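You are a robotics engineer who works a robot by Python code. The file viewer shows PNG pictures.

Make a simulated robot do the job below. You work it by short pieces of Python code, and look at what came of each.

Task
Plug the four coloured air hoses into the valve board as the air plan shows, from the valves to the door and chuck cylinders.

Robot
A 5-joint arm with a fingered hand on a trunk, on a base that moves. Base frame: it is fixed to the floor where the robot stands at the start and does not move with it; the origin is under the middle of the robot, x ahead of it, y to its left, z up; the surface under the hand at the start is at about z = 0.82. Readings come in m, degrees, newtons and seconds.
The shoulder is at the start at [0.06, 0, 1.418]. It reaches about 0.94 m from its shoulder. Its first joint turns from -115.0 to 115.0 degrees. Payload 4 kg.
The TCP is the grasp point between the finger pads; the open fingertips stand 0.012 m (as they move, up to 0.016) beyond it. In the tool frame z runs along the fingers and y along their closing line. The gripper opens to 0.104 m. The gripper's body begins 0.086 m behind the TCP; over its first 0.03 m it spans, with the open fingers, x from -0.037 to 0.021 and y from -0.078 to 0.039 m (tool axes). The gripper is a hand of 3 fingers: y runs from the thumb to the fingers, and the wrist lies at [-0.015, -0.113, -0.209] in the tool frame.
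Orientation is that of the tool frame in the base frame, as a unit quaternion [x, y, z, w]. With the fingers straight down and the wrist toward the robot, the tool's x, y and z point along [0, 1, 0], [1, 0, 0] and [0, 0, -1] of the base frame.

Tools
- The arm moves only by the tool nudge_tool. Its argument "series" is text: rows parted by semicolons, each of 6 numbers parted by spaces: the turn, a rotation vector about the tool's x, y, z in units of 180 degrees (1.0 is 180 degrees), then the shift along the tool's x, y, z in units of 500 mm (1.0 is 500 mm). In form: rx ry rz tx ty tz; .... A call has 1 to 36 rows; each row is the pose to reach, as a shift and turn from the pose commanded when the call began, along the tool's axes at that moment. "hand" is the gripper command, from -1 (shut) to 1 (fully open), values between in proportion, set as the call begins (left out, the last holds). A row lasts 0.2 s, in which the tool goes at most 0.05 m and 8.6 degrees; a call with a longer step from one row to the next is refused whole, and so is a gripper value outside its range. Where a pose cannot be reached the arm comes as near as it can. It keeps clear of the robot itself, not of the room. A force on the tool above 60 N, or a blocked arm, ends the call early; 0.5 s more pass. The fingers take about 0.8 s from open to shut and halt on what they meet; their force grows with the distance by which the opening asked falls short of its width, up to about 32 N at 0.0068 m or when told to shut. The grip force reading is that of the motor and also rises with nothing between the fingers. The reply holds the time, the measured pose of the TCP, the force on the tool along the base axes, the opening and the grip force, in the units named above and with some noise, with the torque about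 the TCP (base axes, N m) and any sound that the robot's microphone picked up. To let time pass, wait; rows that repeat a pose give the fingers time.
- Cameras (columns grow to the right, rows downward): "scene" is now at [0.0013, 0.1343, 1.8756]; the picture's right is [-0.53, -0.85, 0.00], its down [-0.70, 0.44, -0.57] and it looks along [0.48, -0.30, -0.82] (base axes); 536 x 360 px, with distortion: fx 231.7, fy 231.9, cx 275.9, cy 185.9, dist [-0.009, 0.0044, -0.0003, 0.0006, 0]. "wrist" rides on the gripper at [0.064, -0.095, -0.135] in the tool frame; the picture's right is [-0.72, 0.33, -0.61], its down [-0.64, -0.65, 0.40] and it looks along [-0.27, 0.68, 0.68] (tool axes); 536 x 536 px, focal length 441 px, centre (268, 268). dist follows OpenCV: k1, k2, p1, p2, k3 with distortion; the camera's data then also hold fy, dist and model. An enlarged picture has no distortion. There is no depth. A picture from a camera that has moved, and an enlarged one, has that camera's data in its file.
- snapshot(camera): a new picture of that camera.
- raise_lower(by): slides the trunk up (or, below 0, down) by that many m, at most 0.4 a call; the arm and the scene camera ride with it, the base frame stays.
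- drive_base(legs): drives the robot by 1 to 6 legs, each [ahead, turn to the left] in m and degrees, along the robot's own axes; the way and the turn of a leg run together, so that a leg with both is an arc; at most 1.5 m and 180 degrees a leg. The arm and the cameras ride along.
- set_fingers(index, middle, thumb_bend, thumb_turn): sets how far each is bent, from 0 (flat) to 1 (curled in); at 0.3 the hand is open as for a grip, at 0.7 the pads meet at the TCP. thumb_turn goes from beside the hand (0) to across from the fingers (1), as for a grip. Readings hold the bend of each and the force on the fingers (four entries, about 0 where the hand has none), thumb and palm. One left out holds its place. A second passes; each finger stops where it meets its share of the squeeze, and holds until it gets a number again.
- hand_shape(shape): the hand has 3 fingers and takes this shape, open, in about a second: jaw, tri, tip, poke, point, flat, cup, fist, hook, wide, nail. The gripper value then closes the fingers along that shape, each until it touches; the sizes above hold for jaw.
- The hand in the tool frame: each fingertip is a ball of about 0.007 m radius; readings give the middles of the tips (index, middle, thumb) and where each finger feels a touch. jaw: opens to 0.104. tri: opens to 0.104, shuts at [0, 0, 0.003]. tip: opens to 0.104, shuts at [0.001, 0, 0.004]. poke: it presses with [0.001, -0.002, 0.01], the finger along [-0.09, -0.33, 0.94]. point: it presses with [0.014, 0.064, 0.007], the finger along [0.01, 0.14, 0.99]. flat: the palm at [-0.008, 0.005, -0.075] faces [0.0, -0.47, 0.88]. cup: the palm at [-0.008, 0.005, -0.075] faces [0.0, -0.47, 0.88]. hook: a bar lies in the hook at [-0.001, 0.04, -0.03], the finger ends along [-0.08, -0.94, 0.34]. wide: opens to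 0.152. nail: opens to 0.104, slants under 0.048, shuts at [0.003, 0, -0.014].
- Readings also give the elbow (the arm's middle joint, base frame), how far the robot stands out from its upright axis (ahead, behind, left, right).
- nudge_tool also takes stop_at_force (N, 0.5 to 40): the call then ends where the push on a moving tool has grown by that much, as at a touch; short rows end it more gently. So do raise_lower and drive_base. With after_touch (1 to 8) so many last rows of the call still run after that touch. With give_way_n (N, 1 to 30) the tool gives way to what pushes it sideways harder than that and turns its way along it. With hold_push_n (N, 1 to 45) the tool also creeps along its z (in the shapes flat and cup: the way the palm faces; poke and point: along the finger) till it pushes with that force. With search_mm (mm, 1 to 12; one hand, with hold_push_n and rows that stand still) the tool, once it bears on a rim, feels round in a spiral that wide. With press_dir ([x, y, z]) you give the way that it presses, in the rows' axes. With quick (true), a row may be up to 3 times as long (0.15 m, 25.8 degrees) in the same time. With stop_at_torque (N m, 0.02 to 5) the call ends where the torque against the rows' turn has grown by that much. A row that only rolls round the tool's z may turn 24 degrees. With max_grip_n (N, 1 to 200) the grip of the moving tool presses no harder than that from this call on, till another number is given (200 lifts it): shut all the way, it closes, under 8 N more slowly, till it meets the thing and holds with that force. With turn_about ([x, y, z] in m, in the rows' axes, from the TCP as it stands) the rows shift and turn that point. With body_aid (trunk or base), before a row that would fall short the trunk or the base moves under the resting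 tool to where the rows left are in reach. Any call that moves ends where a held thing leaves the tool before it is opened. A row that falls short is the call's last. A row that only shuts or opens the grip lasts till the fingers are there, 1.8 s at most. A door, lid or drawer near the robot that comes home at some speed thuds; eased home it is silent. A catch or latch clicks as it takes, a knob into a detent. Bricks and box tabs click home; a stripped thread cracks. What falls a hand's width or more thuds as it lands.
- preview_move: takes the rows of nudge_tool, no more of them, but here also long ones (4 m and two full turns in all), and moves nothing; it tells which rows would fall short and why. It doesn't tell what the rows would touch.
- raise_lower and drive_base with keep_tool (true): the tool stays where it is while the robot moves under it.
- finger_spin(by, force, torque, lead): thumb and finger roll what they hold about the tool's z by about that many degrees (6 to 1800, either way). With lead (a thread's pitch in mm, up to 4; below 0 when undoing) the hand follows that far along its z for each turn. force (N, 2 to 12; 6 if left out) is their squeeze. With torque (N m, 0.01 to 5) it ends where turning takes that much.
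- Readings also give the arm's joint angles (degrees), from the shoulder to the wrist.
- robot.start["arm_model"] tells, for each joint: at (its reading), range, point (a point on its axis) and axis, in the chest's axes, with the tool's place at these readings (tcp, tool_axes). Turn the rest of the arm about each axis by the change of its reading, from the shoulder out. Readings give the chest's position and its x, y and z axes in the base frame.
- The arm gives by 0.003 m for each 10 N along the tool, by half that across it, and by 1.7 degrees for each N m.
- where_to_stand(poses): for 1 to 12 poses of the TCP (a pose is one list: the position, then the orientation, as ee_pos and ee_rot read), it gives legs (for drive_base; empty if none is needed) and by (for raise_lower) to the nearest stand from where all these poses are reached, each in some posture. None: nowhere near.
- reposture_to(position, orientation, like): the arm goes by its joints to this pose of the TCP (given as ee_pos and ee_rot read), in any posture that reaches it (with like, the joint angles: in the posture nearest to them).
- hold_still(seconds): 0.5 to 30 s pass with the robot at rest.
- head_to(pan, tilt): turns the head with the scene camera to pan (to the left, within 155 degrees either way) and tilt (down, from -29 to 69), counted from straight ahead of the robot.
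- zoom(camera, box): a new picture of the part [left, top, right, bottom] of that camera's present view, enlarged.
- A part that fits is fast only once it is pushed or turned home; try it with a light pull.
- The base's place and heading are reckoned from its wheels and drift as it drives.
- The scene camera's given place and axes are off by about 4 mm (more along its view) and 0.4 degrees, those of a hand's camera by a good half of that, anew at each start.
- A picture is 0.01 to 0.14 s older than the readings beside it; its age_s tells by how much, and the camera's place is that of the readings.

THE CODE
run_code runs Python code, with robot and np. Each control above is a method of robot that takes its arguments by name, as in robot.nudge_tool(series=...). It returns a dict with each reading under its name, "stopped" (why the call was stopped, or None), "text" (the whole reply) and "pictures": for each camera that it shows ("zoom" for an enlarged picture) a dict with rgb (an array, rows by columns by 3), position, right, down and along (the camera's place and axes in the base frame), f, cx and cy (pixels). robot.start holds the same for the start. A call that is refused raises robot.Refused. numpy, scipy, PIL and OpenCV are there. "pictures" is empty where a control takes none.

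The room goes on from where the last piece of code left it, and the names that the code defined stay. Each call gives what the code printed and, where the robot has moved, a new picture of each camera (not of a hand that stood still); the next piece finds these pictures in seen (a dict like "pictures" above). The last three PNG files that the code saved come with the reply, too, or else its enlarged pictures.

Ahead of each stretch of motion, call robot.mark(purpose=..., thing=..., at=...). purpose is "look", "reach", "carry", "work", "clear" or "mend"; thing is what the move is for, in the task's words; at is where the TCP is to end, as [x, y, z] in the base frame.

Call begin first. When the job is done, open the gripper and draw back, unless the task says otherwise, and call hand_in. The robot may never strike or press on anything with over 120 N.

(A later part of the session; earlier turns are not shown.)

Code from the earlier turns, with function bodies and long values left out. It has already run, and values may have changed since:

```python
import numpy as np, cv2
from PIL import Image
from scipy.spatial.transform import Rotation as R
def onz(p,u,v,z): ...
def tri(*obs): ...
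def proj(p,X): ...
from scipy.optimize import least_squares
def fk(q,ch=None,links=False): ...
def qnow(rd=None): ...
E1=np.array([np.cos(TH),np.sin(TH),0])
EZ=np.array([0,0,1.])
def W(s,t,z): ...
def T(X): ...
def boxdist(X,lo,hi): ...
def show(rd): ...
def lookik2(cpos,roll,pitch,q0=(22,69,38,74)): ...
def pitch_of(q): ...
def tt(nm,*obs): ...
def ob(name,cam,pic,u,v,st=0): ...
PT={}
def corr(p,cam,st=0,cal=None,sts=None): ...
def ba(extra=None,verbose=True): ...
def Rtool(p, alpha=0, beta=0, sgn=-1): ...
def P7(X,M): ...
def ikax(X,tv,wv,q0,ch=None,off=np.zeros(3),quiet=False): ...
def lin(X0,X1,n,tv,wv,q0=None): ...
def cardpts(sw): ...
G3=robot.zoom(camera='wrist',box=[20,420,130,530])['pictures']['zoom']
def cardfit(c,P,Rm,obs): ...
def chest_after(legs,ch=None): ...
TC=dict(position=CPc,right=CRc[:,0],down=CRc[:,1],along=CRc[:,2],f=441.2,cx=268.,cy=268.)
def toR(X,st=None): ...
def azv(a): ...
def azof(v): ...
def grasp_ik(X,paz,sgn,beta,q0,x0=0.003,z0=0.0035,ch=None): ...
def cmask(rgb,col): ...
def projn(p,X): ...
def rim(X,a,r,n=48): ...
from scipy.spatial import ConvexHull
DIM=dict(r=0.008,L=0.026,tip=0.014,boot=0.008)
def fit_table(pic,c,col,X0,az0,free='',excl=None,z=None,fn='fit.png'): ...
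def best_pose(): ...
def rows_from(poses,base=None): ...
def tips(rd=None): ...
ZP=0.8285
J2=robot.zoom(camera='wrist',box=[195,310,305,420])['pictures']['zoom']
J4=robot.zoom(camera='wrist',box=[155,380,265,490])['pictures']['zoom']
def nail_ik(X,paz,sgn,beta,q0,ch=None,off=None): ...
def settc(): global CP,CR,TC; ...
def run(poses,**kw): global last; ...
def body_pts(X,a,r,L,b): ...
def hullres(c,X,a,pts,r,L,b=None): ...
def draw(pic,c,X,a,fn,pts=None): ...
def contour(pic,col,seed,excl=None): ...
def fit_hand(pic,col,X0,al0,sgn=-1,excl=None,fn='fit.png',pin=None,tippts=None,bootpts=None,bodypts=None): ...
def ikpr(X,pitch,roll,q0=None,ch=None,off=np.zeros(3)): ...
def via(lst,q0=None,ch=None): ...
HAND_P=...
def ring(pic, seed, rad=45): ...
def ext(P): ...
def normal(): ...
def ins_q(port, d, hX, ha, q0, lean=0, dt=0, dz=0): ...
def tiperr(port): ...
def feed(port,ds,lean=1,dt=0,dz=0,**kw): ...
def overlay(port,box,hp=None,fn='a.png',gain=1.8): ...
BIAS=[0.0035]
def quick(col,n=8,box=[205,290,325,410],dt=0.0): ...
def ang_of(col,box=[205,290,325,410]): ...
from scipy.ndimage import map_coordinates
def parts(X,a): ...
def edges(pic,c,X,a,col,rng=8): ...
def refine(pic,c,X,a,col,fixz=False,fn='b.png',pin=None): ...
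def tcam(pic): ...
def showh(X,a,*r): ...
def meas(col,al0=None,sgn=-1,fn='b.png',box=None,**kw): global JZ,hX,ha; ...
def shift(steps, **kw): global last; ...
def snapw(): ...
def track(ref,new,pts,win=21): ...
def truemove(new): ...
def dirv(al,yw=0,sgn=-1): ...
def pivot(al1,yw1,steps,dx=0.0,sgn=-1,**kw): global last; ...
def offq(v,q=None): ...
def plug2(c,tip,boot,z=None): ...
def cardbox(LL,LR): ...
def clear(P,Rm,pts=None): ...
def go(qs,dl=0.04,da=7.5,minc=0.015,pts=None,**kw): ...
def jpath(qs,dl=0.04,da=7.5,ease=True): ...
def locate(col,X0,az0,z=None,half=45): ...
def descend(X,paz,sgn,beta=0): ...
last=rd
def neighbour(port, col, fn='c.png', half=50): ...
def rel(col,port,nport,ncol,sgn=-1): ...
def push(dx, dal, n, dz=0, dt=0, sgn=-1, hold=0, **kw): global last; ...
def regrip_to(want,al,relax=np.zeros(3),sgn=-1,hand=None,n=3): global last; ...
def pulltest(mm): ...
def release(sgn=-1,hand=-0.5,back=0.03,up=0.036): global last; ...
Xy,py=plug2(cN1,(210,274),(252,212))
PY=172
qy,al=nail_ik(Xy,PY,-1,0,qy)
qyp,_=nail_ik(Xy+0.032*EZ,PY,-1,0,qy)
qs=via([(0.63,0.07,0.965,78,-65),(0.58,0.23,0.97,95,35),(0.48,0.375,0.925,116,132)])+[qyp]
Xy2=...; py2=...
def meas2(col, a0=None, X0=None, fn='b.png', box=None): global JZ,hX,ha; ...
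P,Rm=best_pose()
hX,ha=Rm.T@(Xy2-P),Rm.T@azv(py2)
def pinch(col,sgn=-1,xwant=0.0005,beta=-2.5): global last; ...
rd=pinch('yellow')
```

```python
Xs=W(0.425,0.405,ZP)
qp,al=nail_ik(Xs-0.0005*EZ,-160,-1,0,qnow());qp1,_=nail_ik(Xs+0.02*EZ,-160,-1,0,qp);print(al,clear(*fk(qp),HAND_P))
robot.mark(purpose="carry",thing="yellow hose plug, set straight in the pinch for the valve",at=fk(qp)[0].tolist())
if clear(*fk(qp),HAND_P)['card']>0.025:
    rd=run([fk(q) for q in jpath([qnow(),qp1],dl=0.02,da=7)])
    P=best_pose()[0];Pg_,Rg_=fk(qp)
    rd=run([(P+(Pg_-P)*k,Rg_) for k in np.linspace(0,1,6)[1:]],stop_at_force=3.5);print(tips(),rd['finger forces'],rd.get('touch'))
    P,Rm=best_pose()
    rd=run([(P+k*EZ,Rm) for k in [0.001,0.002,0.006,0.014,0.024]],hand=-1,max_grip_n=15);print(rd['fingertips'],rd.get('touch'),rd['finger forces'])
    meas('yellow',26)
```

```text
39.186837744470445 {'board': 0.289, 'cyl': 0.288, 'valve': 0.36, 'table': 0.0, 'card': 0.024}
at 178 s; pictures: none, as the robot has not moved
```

```python
Xs=W(0.425,0.405,ZP)
qp,al=nail_ik(Xs-0.0005*EZ,-165.5,-1,0,qnow());qp1,_=nail_ik(Xs+0.02*EZ,-165.5,-1,0,qp);print(al,clear(*fk(qp),HAND_P))
if clear(*fk(qp),HAND_P)['card']>0.025:
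    rd=run([fk(q) for q in jpath([qnow(),qp1],dl=0.02,da=7)])
    P=best_pose()[0];Pg_,Rg_=fk(qp)
    rd=run([(P+(Pg_-P)*k,Rg_) for k in np.linspace(0,1,6)[1:]],stop_at_force=3.5);print(tips(),rd['finger forces'],rd.get('touch'))
    P,Rm=best_pose()
    rd=run([(P+k*EZ,Rm) for k in [0.001,0.002,0.006,0.014,0.024]],hand=-1,max_grip_n=15);print(rd['fingertips'],rd.get('touch'),rd['finger forces'])
    meas('yellow',26)
```

```text
29.95935290357394 {'board': 0.299, 'cyl': 0.291, 'valve': 0.36, 'table': 0.0, 'card': 0.042}
t 179.9 stop None TCP(stz) [0.4141 0.4006 0.8369] q [-51.6  97.4  65.8  63.3 136.3] F(stz) [0.4 0.5 0.6] M [-0.02, -0.03, 0.0] open 0.0098 grip 5.3
t 181.4 stop None TCP(stz) [0.4137 0.399  0.8172] q [-51.7 100.8  62.1  63.2 136.5] F(stz) [-0.  -1.   2.1] M [-0.01, -0.03, -0.01] open 0.0097 grip 5.9
[[0.4273 0.3911 0.8289]
 [0.4348 0.4059 0.8725]
 [0.4202 0.4146 0.8303]] [7.5, 0.0, 0.0, 0.0, 5.8, 0.0] [[0.0041, 0.0075, -0.0135], None, [0.0026, -0.0091, -0.0146]]
t 182.9 stop None TCP(stz) [0.4157 0.3994 0.8408] q [-51.6  96.   68.   61.9 136.4] F(stz) [-0.1  0.5 -0.5] M [0.01, 0.01, 0.0] open 0.008 grip 15.1
[[0.0033, 0.0099, -0.0138], [-0.0087, -0.0017, -0.0577], [0.0032, -0.0131, -0.0152]] [[0.0033, 0.0057, -0.0116], None, [0.0023, -0.0096, -0.0129]] [12.8, 0.0, 0.0, 0.0, 13.1, 0.0]
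hand [ 0.0007 -0.0052 -0.0173] tip [-0.0242 -0.0114 -0.0088] alpha 18.4 yaw -13.3 [81, 5] 0.63
at 183 s; pictures: scene, wrist, b.png
```

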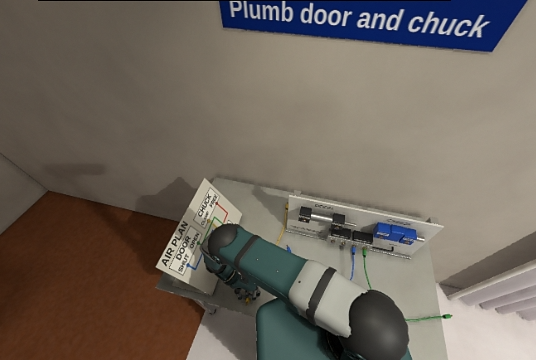

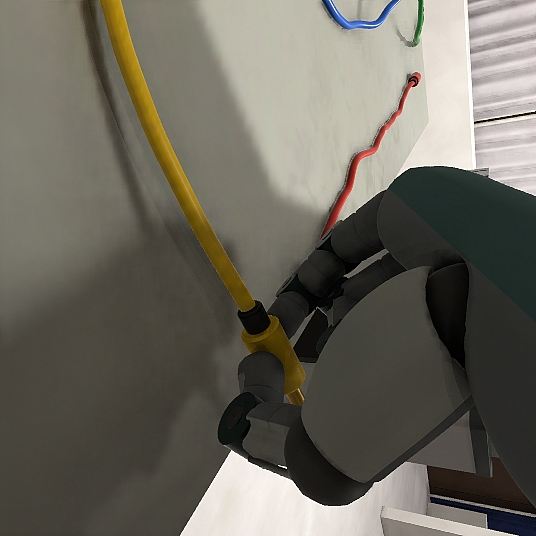

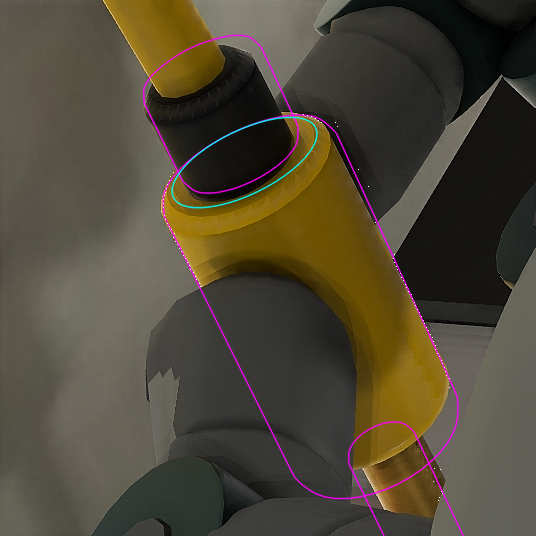

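```python
h=cv2.cvtColor(cv2.GaussianBlur(JZ['rgb'],(0,0),2),cv2.COLOR_RGB2HSV)
print([h[v,u].tolist() for u,v in [(300,230),(400,380),(420,410),(230,240),(380,300),(410,480),(395,480),(430,480)]])
def meas3(col,al0=None,sgn=-1,fn='b.png',box=None):
    # several edge-fit starts, best one kept
    global hX,ha,JZ
    JZ=robot.zoom(camera='wrist',box=box or [205,290,325,410])['pictures']['zoom'];c=tcam(JZ);best=None
    d=hX-TC['position'];Xb_=hX+d/np.linalg.norm(d)*BIAS[0]
    al0=np.degrees(np.arcsin(ha[2])) if al0 is None else al0
    for da,yw in [(0,0),(-6,0),(6,0),(0,-5),(0,5),(-12,0)]:
        X,a=Xb_,dirv(al0+da,yw,sgn)
        try:
            for i in range(2): X,a,n,e=refine(JZ,c,X,a,col,fn=fn)
        except Exception: continue
        E=edges(JZ,c,X,a,col,5);sc=0
        for S_,e_ in zip(parts(X,a),E):
            if len(e_): eq=ConvexHull(projn(c,S_)).equations;sc+=(abs((e_@eq[:,:2].T+eq[:,2]).max(1))<1.2).sum()
        if best is None or sc>best[0]: best=(sc,X,a)
    X,a,n,e=refine(JZ,c,best[1],best[2],col,fn=fn)
    d=X-TC['position'];hX,ha=X-d/np.linalg.norm(d)*BIAS[0],a;showh(hX,ha,n,round(e,2),best[0])
hX=np.array([-0.0005,-0.0012,-0.015]);meas3('yellow',25)
```

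```text
[[22, 232, 113], [22, 216, 144], [22, 211, 140], [22, 221, 112], [22, 245, 101], [19, 184, 111], [19, 195, 102], [20, 179, 91]]
hand [-0.0004 -0.0017 -0.0136] tip [-0.025  -0.0038 -0.0027] alpha 24.0 yaw -4.6 [127, 45] 0.5 150
at 183 s; pictures: b.png
```

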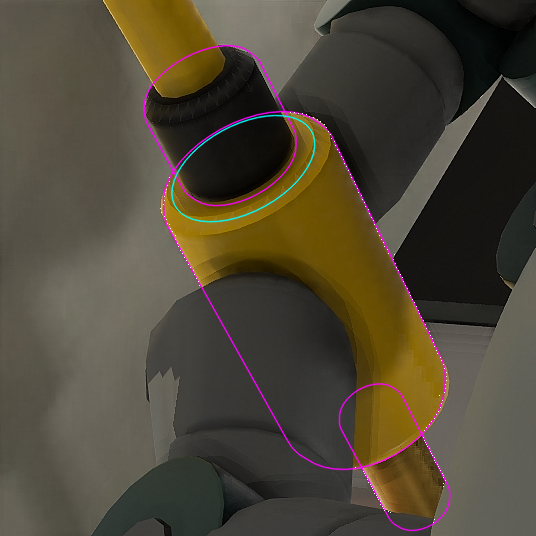

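```python
qs=via([(0.45,0.42,1.0,124,112),(0.495,0.42,1.2,116,90),(0.525,0.40,1.385,108,72)])
qs2=via([(0.535,0.385,1.33,108,66),(0.545,0.28,1.215,108,48),(0.555,0.15,1.085,104,8),(0.57,0.05,0.985,86,-45),(0.63,0.03,0.935,70,-100)],qs[-1])
qs2.append(ins_q('1B',-0.025,hX,ha,qs2[-1],1,-0.001,0.004))
for q in qs+qs2[1:]: P,Rm=fk(q);print(q.round(),T(P).round(3),round(azof(Rm@ha)),(Rm@ha)[2].round(2),T(fk(q,links=True)[2][3]).round(3))
robot.mark(purpose="carry",thing="yellow hose to valve port 1B",at=(toR(PT['1B'])-0.015*E1).tolist())
rd=go(qs,dl=0.035,da=7,hand=-1,max_grip_n=13)
if rd: print(rd['finger forces'],rd.get('touch'));meas3('yellow',16)
```

```text
[-52.  96.  68.  62. 136.] [0.415 0.4   0.842] -170 0.1 [0.474 0.532 1.032]
[-46.  67.  98.  49. 112.] [0.44  0.417 0.989] -154 0.18 [0.509 0.505 1.2  ]
[-39.  36. 111.  59.  90.] [0.485 0.417 1.19 ] -140 0.15 [0.562 0.474 1.408]
[-32.  13. 110.  76.  72.] [0.515 0.397 1.374] -129 0.03 [0.588 0.428 1.599]
[-30.  17. 114.  67.  66.] [0.525 0.382 1.32 ] -126 0.03 [0.602 0.412 1.543]
[-15.  25. 129.  44.  48.] [0.534 0.277 1.205] -124 0.01 [0.625 0.294 1.425]
[ 10.  45. 133.  16.   8.] [0.545 0.147 1.074] -110 -0.16 [0.636 0.142 1.295]
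[ 27.  62. 132. -18. -45.] [0.567 0.043 0.972] -70 -0.25 [0.588 0.055 1.209]
[  25.   74.  127.  -41. -100.] [0.637 0.023 0.924] -14 0.07 [0.569 0.067 1.149]
[  21.   80.  112.  -29. -111.] [0.695 0.04  0.879] 0 0.02 [0.628 0.08  1.104]
17 rows; clearance [0.039, 0.07, 0.099, 0.117, 0.133, 0.149, 0.169, 0.19, 0.216, 0.243, 0.253, 0.266, 0.281, 0.297, 0.315, 0.335, 0.344]
t 187.5 stop None TCP(stz) [0.5164 0.3969 1.3747] q [-32.3  12.8 109.5  75.9  72. ] F(stz) [0.4 0.9 0.2] M [0.0, 0.05, -0.01] open 0.0078 grip 13.4
[12.0, 0.0, 0.1, 0.0, 11.2, 0.1] [[0.0044, 0.0057, -0.0113], None, [0.0013, -0.0092, -0.0139]]
hand [-0.0014 -0.0005 -0.0125] tip [-0.0281 -0.0023 -0.0095] alpha 6.4 yaw -3.8 [137, 21] 0.34 131
at 188 s; pictures: scene, wrist, b.png
```

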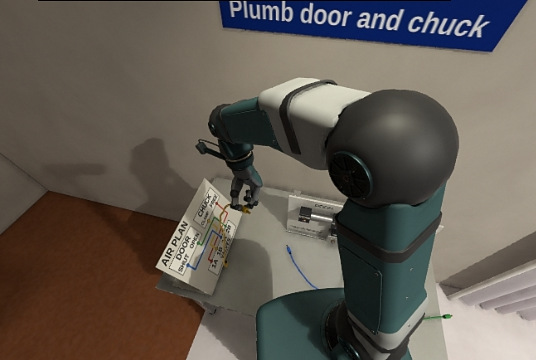

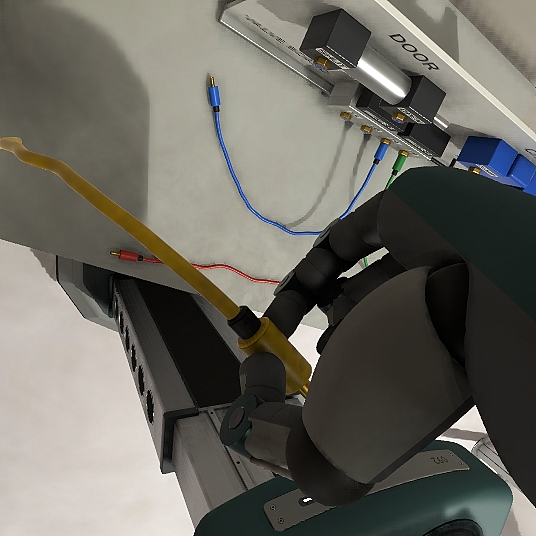

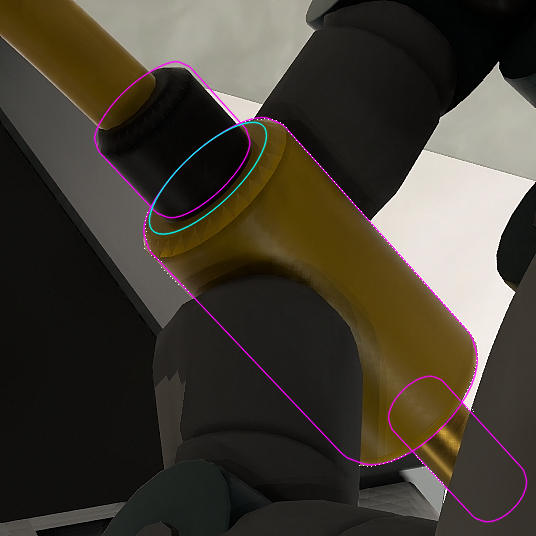

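```python
O1=robot.zoom(camera='scene',box=[190,195,280,285])['pictures']['zoom'];O2=robot.zoom(camera='wrist',box=[0,95,100,195])['pictures']['zoom']
W9=snapw();cW9=corr(W9,'w')
print('blue hose',[T(onz(cW9,*uv,0.825)).round(3).tolist() for uv in [(211,75),(216,110),(226,160),(250,208),(290,231)]])
print('red',[T(onz(cW9,*uv,0.827)).round(3).tolist() for uv in [(111,254),(140,258),(220,267),(275,284)]])
```

```text
blue hose [[0.707, 0.302, 0.825], [0.666, 0.274, 0.825], [0.604, 0.227, 0.825], [0.549, 0.153, 0.825], [0.54, 0.06, 0.825]]
red [[0.399, 0.339, 0.827], [0.407, 0.295, 0.827], [0.435, 0.16, 0.827], [0.438, 0.041, 0.827]]
at 190 s; pictures: 557_zoom.png, 558_zoom.png
```

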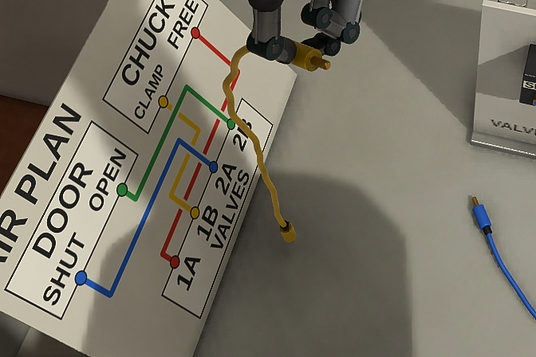

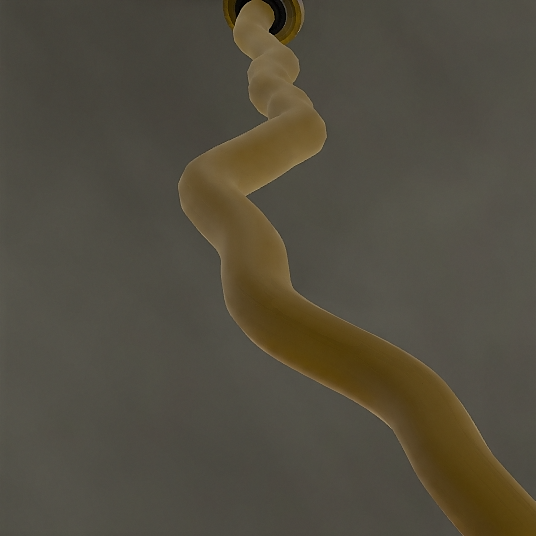

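```python
x,e=tri((corr(O1,'s'),289,233),(corr(O2,'w'),263,5));print(T(x),e)
qs2=via([(0.52,0.385,1.305,108,66),(0.53,0.28,1.195,108,48),(0.545,0.15,1.075,104,8),(0.57,0.05,0.985,86,-45),(0.63,0.03,0.935,73,-95)])
qs2.append(ins_q('1B',-0.022,hX,dirv(10),qs2[-1],0,-0.001,0.001))
rd=go(qs2,dl=0.03,da=7)
if rd: print(rd['finger forces'],rd.get('touch'));meas3('yellow',5);tiperr('1B')
```

```text
[0.5774 0.4878 0.9003] [0.00024785917179557236, 0.000247859171795807]
32 rows; clearance [0.333, 0.313, 0.293, 0.275, 0.257, 0.238, 0.221, 0.206, 0.186, 0.169, 0.155, 0.14, 0.128, 0.119, 0.111, 0.101, 0.093, 0.087, 0.085, 0.085, 0.087, 0.089, 0.091, 0.092, 0.094, 0.095, 0.095, 0.093, 0.087, 0.068, 0.042, 0.027]
t 198.8 stop None TCP(stz) [0.6935 0.0408 0.8766] q [ 21.3  78.2 106.3 -12.5 -98.2] F(stz) [-0.7 -0.2  0.1] M [-0.01, -0.03, 0.01] open 0.0084 grip 5.6
[7.3, 0.1, 0.1, 0.0, 7.0, 0.0] [[0.0026, 0.0059, -0.0104], None, [0.0022, -0.0092, -0.0131]]
hand [-0.001  -0.0017 -0.0119] tip [-0.0278 -0.0041 -0.0134] alpha -3.2 yaw -5.1 [140, 16] 0.45 132
tip - port (in,left,up) mm [-22.3   0.6   6.8] dir deg [ 3.9 13.6]
at 201 s; pictures: scene, wrist, b.png
```

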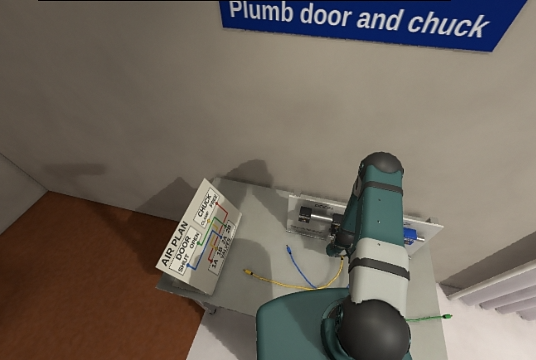

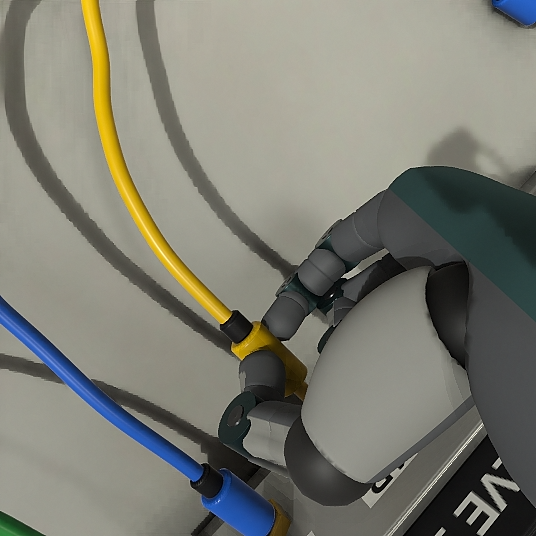

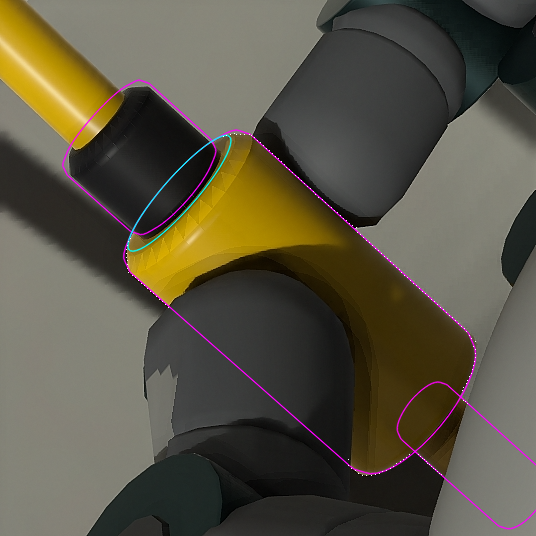

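```python
DIM.update(rb=0.005,bb=0.001)
def parts(X,a):
    L=DIM['L'];rb,bb,Lb=DIM['rb'],DIM['bb'],DIM['boot']
    boot=np.vstack([rim(X-a*L/2,a,rb,40)]+[rim(X-a*(L/2+Lb-bb*(1-np.sin(t))),a,rb-bb*(1-np.cos(t)),40) for t in (0,np.pi/4,np.pi/2)])
    return [body_pts(X,a,DIM['r'],L,DIM['b']),body_pts(X+a*(L/2+DIM['tip']/2),a,0.003,DIM['tip'],0.0007),boot]
def edges(pic,c,X,a,col,rng=8):
    img=np.log(cv2.GaussianBlur(pic['rgb'].astype(np.float32),(0,0),0.8)+12)
    m=cmask(pic['rgb'],col);hs=[];out=[]
    hsv=cv2.cvtColor(cv2.GaussianBlur(pic['rgb'],(0,0),1.0),cv2.COLOR_RGB2HSV).astype(int)
    brass=(hsv[...,0]>10)&(hsv[...,0]<34)&(hsv[...,1]>80);dark=(hsv[...,2]<70)&(m==0)
    for S_ in parts(X,a):
        uv=projn(c,S_);H=ConvexHull(uv);hs.append((uv[H.vertices],H.equations))
    for k,(poly,eq) in enumerate(hs):
        pl=np.vstack([poly,poly[:1]]);s=np.r_[0,np.cumsum(np.linalg.norm(np.diff(pl,axis=0),axis=1))];pts=[]
        for t in np.arange(0,s[-1],[4,2.5,3][k]):
            p=np.array([np.interp(t,s,pl[:,0]),np.interp(t,s,pl[:,1])]);n=eq[np.argmax(eq[:,:2]@p+eq[:,2]),:2]
            if k<2 and any(j!=k and (e[:,:2]@p+e[:,2]).max()<4 for j,(_,e) in enumerate(hs)): continue
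            pi=(p-n*(rng+3)).astype(int);po=(p+n*(rng+1)).astype(int)
            if min(pi.min(),p.min())<12 or max(pi.max(),p.max())>523: continue
            if not [m,brass,dark][k][pi[1],pi[0]]: continue
            if k==2 and m[po[1],po[0]] and (hs[0][1][:,:2]@po+hs[0][1][:,2]).max()>0: continue
            d=np.arange(-rng,rng+0.1,0.5);tg=np.array([-n[1],n[0]])
            Q=p[None,None]+d[:,None,None]*n+np.array([-2,0,2])[None,:,None]*tg-0.5
            pr=np.stack([map_coordinates(img[...,ch],[Q[...,1],Q[...,0]],order=1).mean(1) for ch in range(3)],1)
            g=np.linalg.norm(pr[2:]-pr[:-2],axis=1);i=np.argmax(g)
            if g[i]>0.06 and 0<i<len(g)-1: pts.append(p+n*d[i+1])
        out.append(np.array(pts).reshape(-1,2))
    return out
def draw(pic,c,X,a,fn,pts=None):
    im=pic['rgb'].copy();L=DIM['L']
    for S_ in parts(X,a):
        uv=projn(c,S_)-0.5;cv2.polylines(im,[(uv[ConvexHull(uv).vertices]*16).astype(np.int32)],True,(255,0,255),1,cv2.LINE_AA,4)
    cv2.polylines(im,[((projn(c,rim(X-a*(L/2-DIM['b']),a,DIM['r']))-0.5)*16).astype(np.int32)],True,(0,255,255),1,cv2.LINE_AA,4)
    if pts is not None:
        for u,v in pts[::3]: im[int(v),int(u)]=(255,255,255)
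    Image.fromarray(im).save(fn)
# calibrate the model on pictures where the plug's direction is known
zb=robot.zoom(camera='wrist',box=[185,436,285,536])['pictures']['zoom']
CALS=[(J4,W(0.447,-0.3063,0.8267),azv(-177.8),'green'),(J2,W(0.4465,-0.3072,0.8279),azv(-176.5),'green'),(G3,W(0.4026,0.3149,0.827),azv(97),'red')]
keys=['L','b','boot','rb','bb','tip']
Xs_=[c_[1] for c_ in CALS];As_=[c_[2] for c_ in CALS]
for it,rng in enumerate([10,7,5]):
    Es=[edges(p,corr(p,'w'),X,a,col,rng) for (p,_,_,col),X,a in zip(CALS,Xs_,As_)];d0=np.array([DIM[k] for k in keys]);cs=[corr(c_[0],'w') for c_ in CALS]
    def f(x):
        DIM.update(dict(zip(keys,d0+x[:6])));r=[]
        for i,(E,c) in enumerate(zip(Es,cs)):
            y=x[6+4*i:10+4*i];a=R.from_rotvec([0,0,y[3]*50]).apply(As_[i])
            for S_,e in zip(parts(Xs_[i]+y[:3],a),E):
                if len(e): eq=ConvexHull(projn(c,S_)).equations;r+=list((e@eq[:,:2].T+eq[:,2]).max(1))
        return np.array(r)
    s=least_squares(f,np.zeros(18),loss='cauchy',f_scale=[3,1.5,1][it],x_scale=1e-3);f(s.x)
    for i in range(3): y=s.x[6+4*i:10+4*i];Xs_[i]=Xs_[i]+y[:3];As_[i]=R.from_rotvec([0,0,y[3]*50]).apply(As_[i])
print({k:round(DIM[k]*1000,2) for k in keys},np.median(abs(s.fun)),[T(x) for x in Xs_])
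TIPL=DIM['L']/2+DIM['tip']
draw(J4,cs[0],Xs_[0],As_[0],'a.png',np.vstack(Es[0]).repeat(3,0))
meas3('yellow',3);tiperr('1B');neighbour('2A','blue')
```

```text
{'L': np.float64(27.64), 'b': np.float64(1.16), 'boot': np.float64(9.19), 'rb': np.float64(4.76), 'bb': np.float64(1.54), 'tip': np.float64(13.35)} 0.41558342684768945 [array([ 0.4472, -0.3059,  0.8275]), array([ 0.4465, -0.3074,  0.8277]), array([0.4024, 0.3122, 0.8215])]
hand [-0.001  -0.0017 -0.0119] tip [-0.0281 -0.0017 -0.0105] alpha 3.0 yaw 0.0 [0, 0, 0] 0.0 0
tip - port (in,left,up) mm [-21.5   0.7   3.1] dir deg [4.2 5.7]
seated blue appears off by [ 0.3 -0.4  1.3] dir [1.8 1.6] [190, 0, 141] 0.37
at 203 s; pictures: a.png, b.png, c.png
```

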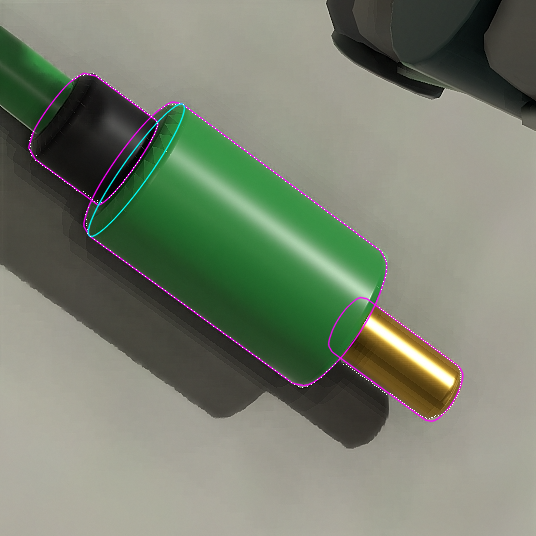

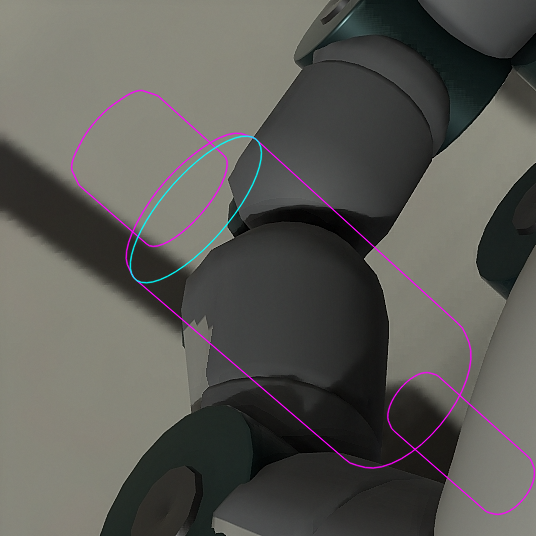

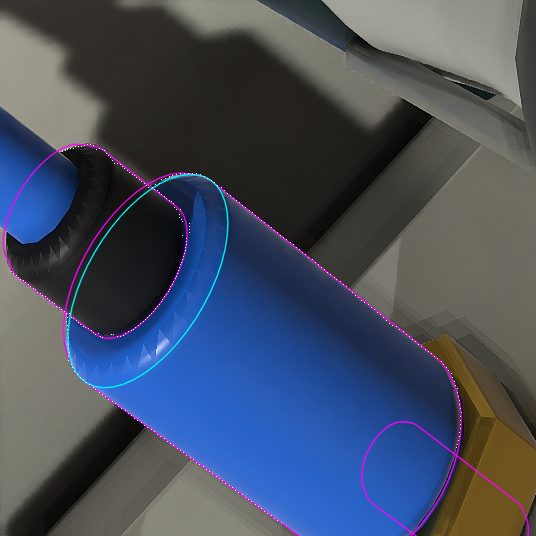

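```python
W10=snapw();S6=robot.snapshot(camera='scene')['pictures']['scene']
Image.fromarray(W10['rgb']).save('a.png')
N2=robot.zoom(camera='scene',box=[230,200,380,310])['pictures']['zoom'];Image.fromarray(N2['rgb']).save('b.png')
Image.fromarray(S6['rgb']).save('c.png')
```

```text
at 203 s; pictures: a.png, b.png, c.png
```

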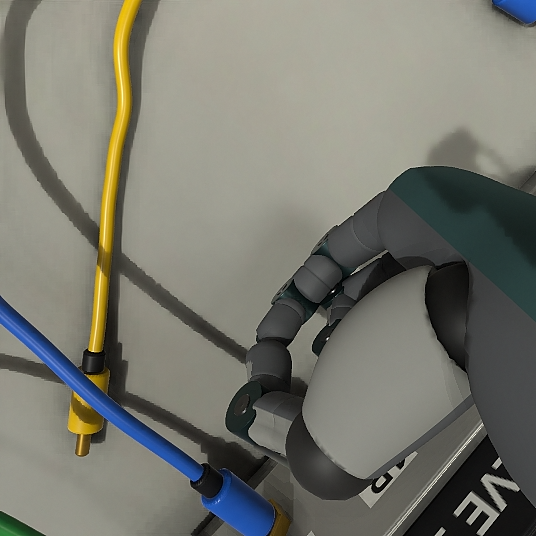

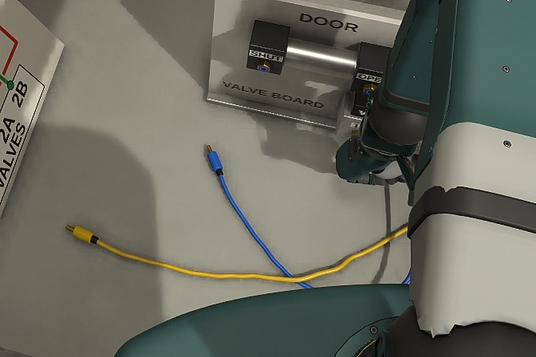

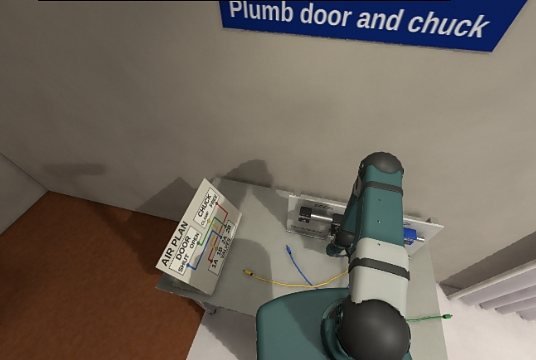

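```python
cW10=corr(W10,'w');cN2=corr(N2,'s')
Xy,py=plug2(cW10,(81,454),(95,355))
HY=[onz(cW10,*uv,0.8245) for uv in [(96,340),(101,280),(108,200),(118,140),(124,100),(123,50),(131,5)]]
print([T(x).round(3).tolist() for x in HY])
print([T(onz(cN2,*uv,0.825)).round(3).tolist() for uv in [(400,233),(340,266),(295,279),(220,277),(140,264),(97,241)]])
plug2(cN2,(67,227),(96,241));plug2(cN2,(207,146),(220,173))
print('blue',[T(onz(cN2,*uv,0.825)).round(3).tolist() for uv in [(230,200),(262,245),(310,287)]])
```

```text
[ 0.6763 -0.0247  0.8285] -51.1 len 0.0472
[[0.659, -0.004, 0.824], [0.641, 0.017, 0.824], [0.617, 0.043, 0.824], [0.601, 0.064, 0.824], [0.591, 0.077, 0.824], [0.576, 0.09, 0.824], [0.566, 0.105, 0.824]]
[[0.644, 0.013, 0.825], [0.578, 0.09, 0.825], [0.546, 0.147, 0.825], [0.523, 0.245, 0.825], [0.512, 0.355, 0.825], [0.527, 0.421, 0.825]]
[0.529  0.4428 0.8285] 79.9 len 0.0462
[0.6809 0.289  0.8285] 37.6 len 0.0458
blue [[0.63, 0.254, 0.825], [0.579, 0.198, 0.825], [0.541, 0.125, 0.825]]
at 203 s; pictures: none, as the robot has not moved
```

```python
Xh=W(0.609,0.0535,0.8245)
robot.mark(purpose="mend",thing="yellow hose, to draw its dropped plug out from under the blue hose",at=Xh.tolist())
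qh,al=nail_ik(Xh+0.004*EZ,-73,-1,0,[25,90,110,-60,-30]);qhp,_=nail_ik(Xh+0.034*EZ,-73,-1,0,qh);print(qh,al)
qs=via([(0.655,0.065,0.895,68,-68)])+[qhp]
rd=go(qs,dl=0.025,da=7.5,hand=-0.58)
```

```text
[ 26.8595 100.5882 112.2101 -74.1373 -31.0762] 19.930624993972753
12 rows; clearance [0.036, 0.048, 0.05, 0.053, 0.047, 0.039, 0.036, 0.038, 0.046, 0.039, 0.031, 0.028]
t 205.8 stop None TCP(stz) [0.6099 0.0465 0.8456] q [ 26.7  96.1 118.3 -75.6 -30.8] F(stz) [-0.2 -0.2 -0.1] M [0.03, 0.02, 0.01] open 0.0213 grip 0.0
at 206 s; pictures: scene, wrist
```

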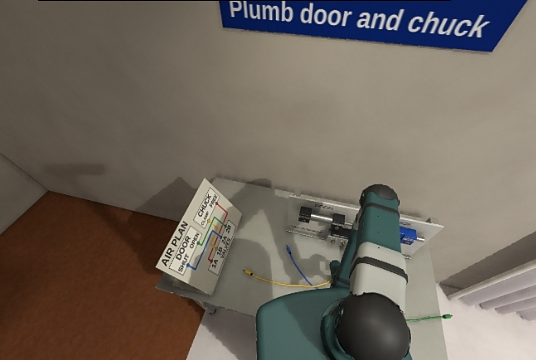

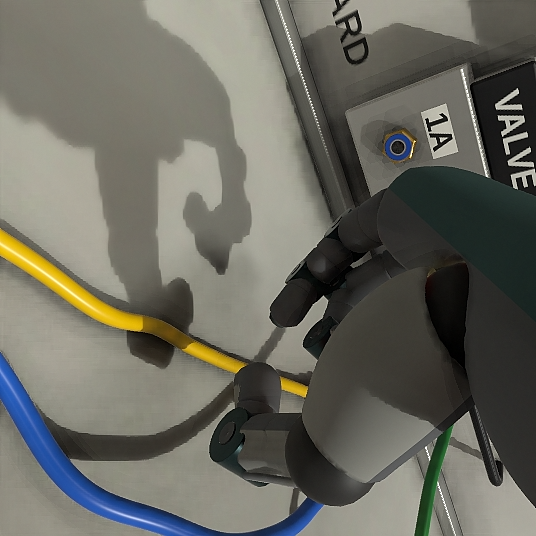

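```python
c=corr(snapw(),'w');pts=[onz(c,*uv,0.8245) for uv in [(140,324),(188,345),(230,365),(295,388)]];print([T(x).round(4) for x in pts])
u=(pts[3]-pts[1]);u/=np.linalg.norm(u);Xh=pts[1]+u*((Xh-pts[1])@u);print(T(Xh),azof(u))
al=descend(Xh+0.004*EZ,-73,-1)
P,Rm=best_pose()
rd=run([(P,Rm)]*5,hand=-1,max_grip_n=5,hold_push_n=3,press_dir=(Rm.T@-EZ).tolist());print(rd['finger forces'],rd['fingertips'],rd.get('touch'))
P,Rm=best_pose()
rd=run([(P+k*EZ,Rm) for k in [0.004,0.009]]);print(rd['finger forces'],rd.get('touch'))
```

```text
[array([0.5881, 0.0803, 0.8245]), array([0.604 , 0.0615, 0.8245]), array([0.6208, 0.0407, 0.8245]), array([0.6577, 0.0011, 0.8245])]
[0.6102 0.0546 0.8245] -48.341616503685465
alpha 19.68288059903364
t 206.9 stop None TCP(stz) [0.6134 0.0469 0.8227] q [ 26.8  99.4 113.8 -74.3 -31. ] F(stz) [ 1.   0.3 -0.4] M [-0.04, -0.01, 0.0] open 0.0213 grip 0.2
t 208.1 stop stopped in row 3: the force on the tool changed by as much as was asked; the commanded pose now lies on the row's line, as far along as the tool got TCP(stz) [0.6128 0.0475 0.8158] q [ 26.7 100.3 112.5 -74.  -31. ] F(stz) [ 0.2 -0.3  0.1] M [-0.04, -0.01, -0.01] open 0.0214 grip 0.0
[[0.6298 0.0588 0.8291]
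 [0.6076 0.0532 0.8637]
 [0.5932 0.0486 0.8303]] [0.2, 0.0, 0.0, 0.0, 0.0, 0.0] None
t 211.0 stop None TCP(stz) [0.613  0.0469 0.8169] q [ 26.6 100.2 112.6 -73.9 -30.5] F(stz) [ 0.1 -1.8  3.4] M [0.03, 0.01, 0.07] open 0.0002 grip 4.9
[0.0, 0.0, 0.0, 0.0, 0.0, 0.0] [[0.0042, 0.0036, -0.0129], [-0.0077, -0.0027, -0.0561], [0.0028, -0.011, -0.0145]] None
t 211.8 stop None TCP(stz) [0.6126 0.0478 0.8246] q [ 26.5  98.9 114.2 -74.2 -30.5] F(stz) [-0.3 -1.   0.5] M [-0.01, 0.03, 0.06] open 0.0002 grip 5.3
[0.0, 0.1, 0.0, 0.0, 0.0, 0.1] None
at 212 s; pictures: scene, wrist
```

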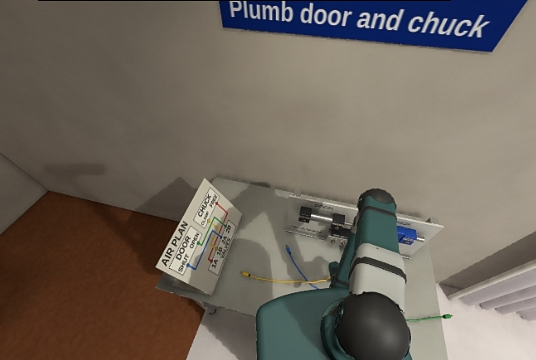

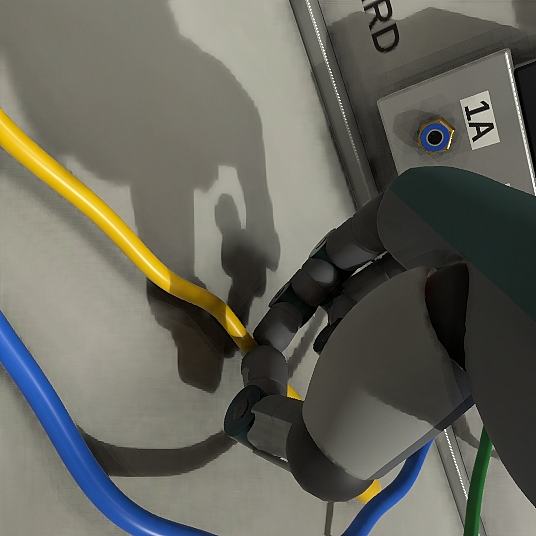

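```python
q1,_=nail_ik(W(0.622,0.12,0.839),-76,-1,0,qnow());q2,_=nail_ik(W(0.634,0.195,0.837),-80,-1,0,q1);print(q1,q2)
rd=go([qnow(),q1,q2],dl=0.018,da=5,minc=0.0)
```

```text
[ 15.8181  96.3311 113.5628 -67.6023 -12.9417] [  4.4232  95.4277 110.3538 -62.9503   6.3794]
10 rows; clearance [0.008, 0.008, 0.009, 0.009, 0.009, 0.009, 0.009, 0.009, 0.008, 0.008]
t 214.9 stop None TCP(stz) [0.6365 0.1947 0.8197] q [  4.4  95.8 110.  -63.1   6.5] F(stz) [ 0.7 -1.1  0.5] M [-0.01, 0.0, 0.04] open 0.0002 grip 5.2
at 215 s; pictures: scene, wrist
```

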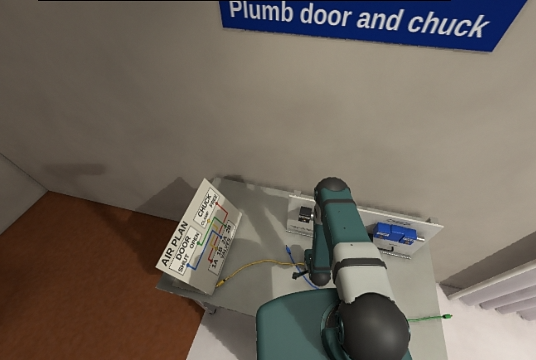

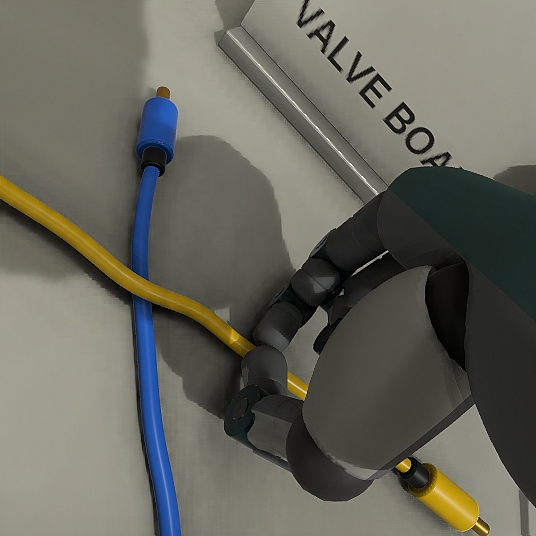

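```python
c=corr(snapw(),'w');Xy,py=plug2(c,(488,532),(407,465))
qy,al=nail_ik(Xy,py,-1,0,qnow());print(qy,al)
P,Rm=best_pose()
rd=run([(P-0.002*EZ,Rm),(P-0.003*EZ,Rm),(P+0.006*EZ,Rm),(P+0.022*EZ,Rm)],hand=-0.48)
c=corr(snapw(),'w');print(proj(c,Xy))
```

```text
[0.6493 0.0941 0.8285] -82.9 len 0.0513
[ 20.8881  96.3279 109.0486 -62.853  -10.6452] 6.449456719547529
t 216.4 stop None TCP(stz) [0.6354 0.1923 0.8447] q [  4.4  91.9 114.6 -63.8   6.5] F(stz) [-1.  -0.3  0.7] M [0.01, 0.04, 0.02] open 0.0263 grip 0.0
[397.0608 505.9669]
at 216 s; pictures: scene, wrist
```

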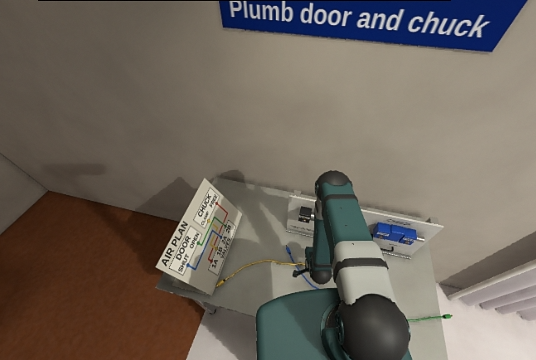

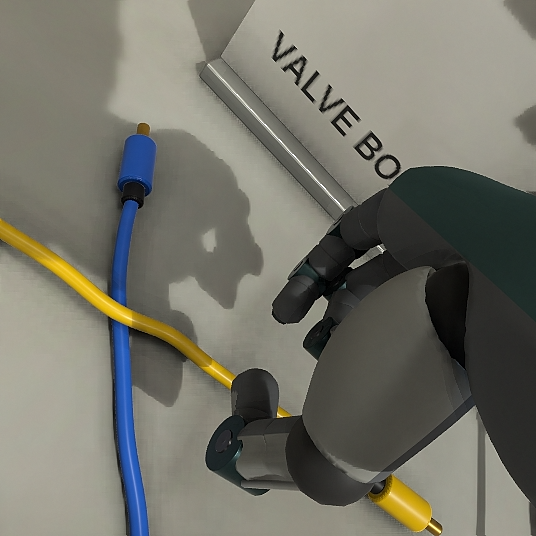

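```python
c=corr(snapw(),'w');Xy,py=plug2(c,(439,531),(375,485))
qy,al=nail_ik(Xy,py,-1,-2.5,qnow());qyp,_=nail_ik(Xy+0.026*EZ,py,-1,-2.5,qy)
robot.mark(purpose="reach",thing="yellow hose plug",at=fk(qy)[0].tolist())
rd=go([qnow(),qyp],dl=0.025,da=6)
Xy2,py2=locate('yellow',Xy,py)
```

```text
[0.6522 0.0898 0.8285] -80.0 len 0.0429
6 rows; clearance [0.03, 0.029, 0.027, 0.026, 0.024, 0.024]
t 218.0 stop None TCP(stz) [0.6552 0.0863 0.8384] q [ 21.1  93.9 113.3 -67.7 -14.8] F(stz) [0.6 0.2 0.4] M [0.01, 0.0, -0.01] open 0.0263 grip 0.0
yellow [0.6504 0.0938 0.8285] az -81.6 r,L 0.0075 0.0276 inl 0.94
at 218 s; pictures: scene, wrist, c.png
```

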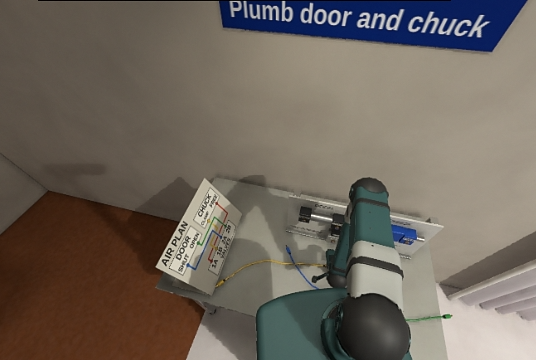

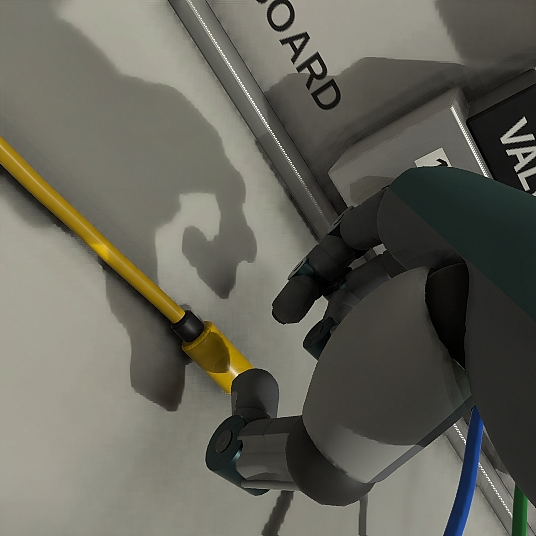

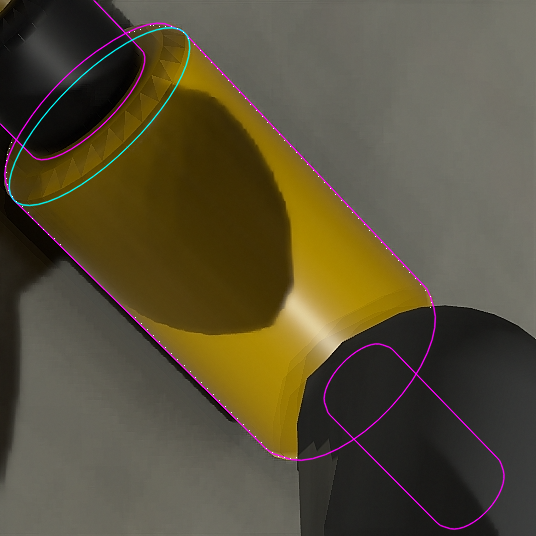

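```python
al=descend(Xy2-0.0025*azv(py2),py2,-1,-2.5)
P,Rm=best_pose();hX,ha=Rm.T@(Xy2-P),Rm.T@azv(py2);meas3('yellow')
def pinch2(col,sgn=-1,press=7,grip=9):
    P,Rm=best_pose();d=Rm[:,1]*(hX[1]+0.0016);d[2]=0;pd=(Rm.T@-EZ).tolist()
    rd=run([(P+d,Rm)]*2,hold_push_n=press,press_dir=pd);print(rd['finger forces'])
    P,Rm=best_pose()
    rd=run([(P,Rm)]*7,hand=-1,max_grip_n=grip,hold_push_n=press,press_dir=pd);print(rd['finger forces'],rd['fingertips'],rd.get('touch'))
    P,Rm=best_pose()
    rd=run([(P+k*EZ,Rm) for k in [0.006,0.014,0.022]]);print(rd['finger forces'],rd['fingertips'],rd.get('touch'))
    return rd
rd=pinch2('yellow');meas3('yellow')
```

```text
alpha 7.424584011435039
t 218.9 stop None TCP(stz) [0.6532 0.0914 0.8218] q [ 20.5  96.3 110.4 -66.7 -11.8] F(stz) [-0.1  0.4 -0.5] M [-0.03, -0.03, -0.01] open 0.0263 grip 0.1
t 220.2 stop stopped in row 3: the force on the tool changed by as much as was asked; the commanded pose now lies on the row's line, as far along as the tool got TCP(stz) [0.6523 0.0911 0.8145] q [ 20.3  97.6 108.9 -66.5 -11.6] F(stz) [-0.3 -0.   1.5] M [0.02, -0.02, -0.02] open 0.0266 grip 0.1
[[0.672  0.0984 0.828 ]
 [0.6472 0.089  0.8622]
 [0.6308 0.0925 0.8275]] [0.1, 0.1, 0.0, 0.1, 0.8, 0.0] [None, None, [0.0038, -0.0217, -0.0067]]
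hand [ 0.0009 -0.0019 -0.016 ] tip [-0.0261 -0.002  -0.0124] alpha 7.5 yaw -0.2 [180, 21, 129] 0.52 262
t 220.8 stop None TCP(stz) [0.6523 0.0911 0.8141] q [ 20.3  97.7 108.7 -66.4 -11.6] F(stz) [-0.8 -1.1  9.8] M [0.06, 0.18, 0.0] open 0.0274 grip 0.0
[1.9, 0.1, 0.0, 0.0, 8.0, 0.1]
t 222.7 stop None TCP(stz) [0.6516 0.0936 0.8119] q [ 20.2  98.  108.6 -67.  -11.4] F(stz) [-1.2 -1.7  7.3] M [0.02, 0.02, -0.01] open 0.0106 grip 8.9
[12.1, 0.0, 0.0, 0.0, 13.3, 0.0] [[0.003, 0.0112, -0.0143], [-0.0078, -0.0043, -0.0547], [0.0017, -0.0129, -0.016]] [[0.0042, 0.0066, -0.0133], None, [0.0036, -0.0098, -0.0136]]
t 223.7 stop None TCP(stz) [0.6517 0.0923 0.8327] q [ 20.3  94.8 112.6 -67.7 -11.5] F(stz) [-0.1  0.2  0.7] M [0.0, -0.04, -0.03] open 0.0093 grip 3.6
[5.5, 0.1, 0.0, 0.0, 5.5, 0.1] [[0.0038, 0.0114, -0.0128], [-0.0084, -0.0029, -0.0569], [0.0016, -0.0138, -0.0155]] [[0.0039, 0.0066, -0.0146], None, [0.0035, -0.008, -0.0158]]
hand [ 0.0002  0.0002 -0.015 ] tip [-0.0269  0.0004 -0.0124] alpha 5.4 yaw 0.5 [146, 15, 126] 0.42 233
at 224 s; pictures: scene, wrist, b.png
```

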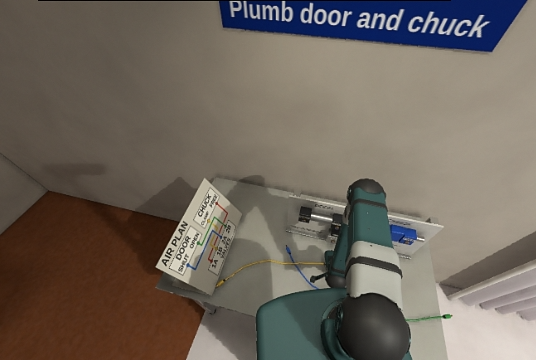

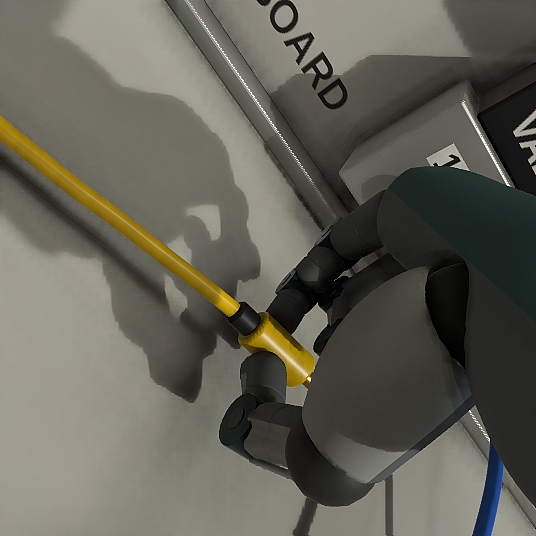

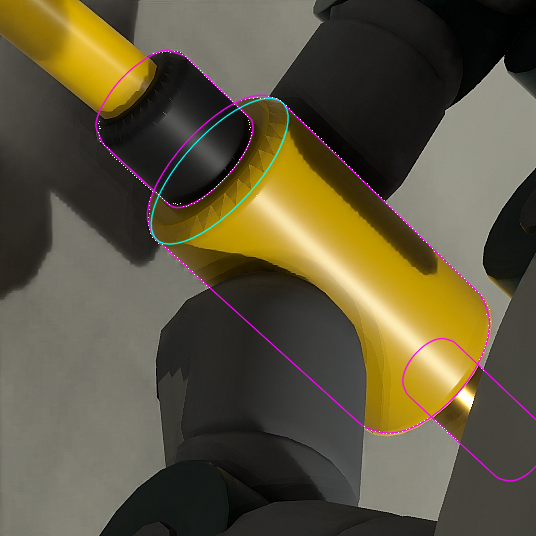

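```python
def rel(col,port,nport,ncol,sgn=-1):
    meas3(col,sgn=sgn);e=tiperr(port)*1000;n=neighbour(nport,ncol);print('relative',(e-n).round(1));return e-n
robot.mark(purpose="carry",thing="yellow hose to valve port 1B",at=(toR(PT['1B'])-0.015*E1).tolist())
qs=via([(0.665,0.075,0.882,68,-55)])
qs.append(ins_q('1B',-0.009,hX,ha,qs[-1],6,-0.001,0.0008));print(np.round(qs),pitch_of(qs[-1]))
rd=go(qs,dl=0.02,da=8,hand=-1,max_grip_n=10,minc=0.01)
if rd: print(rd['finger forces'],rd.get('touch'));e=rel('yellow','1B','2A','blue')
```

```text
[[ 20.  95. 113. -68. -12.]
 [ 20.  81. 114. -37. -55.]
 [ 22.  79. 105. -14. -96.]] 79.3948096778539
13 rows; clearance [0.021, 0.028, 0.03, 0.023, 0.02, 0.022, 0.029, 0.036, 0.038, 0.035, 0.03, 0.023, 0.017]
t 226.9 stop None TCP(stz) [0.707  0.0371 0.8706] q [ 21.9  79.3 104.4 -14.1 -95.4] F(stz) [-0.2  0.3 -0.1] M [-0.02, -0.08, -0.02] open 0.0097 grip 4.5
[4.6, 0.0, 0.0, 0.0, 4.7, 0.0] [[0.0036, 0.0059, -0.0149], None, [0.0017, -0.0095, -0.0155]]
hand [ 0.0001 -0.0011 -0.015 ] tip [-0.0265 -0.0034 -0.0102] alpha 10.2 yaw -4.7 [146, 25, 126] 0.43 256
tip - port (in,left,up) mm [-9.5 -7.3 -1.2] dir deg [-7.4  5.1]
seated blue appears off by [ 0.7 -0.8  0.6] dir [1.5 1.5] [234, 14, 140] 0.37
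relative [-10.2  -6.5  -1.8]
at 230 s; pictures: scene, wrist, b.png, c.png
```

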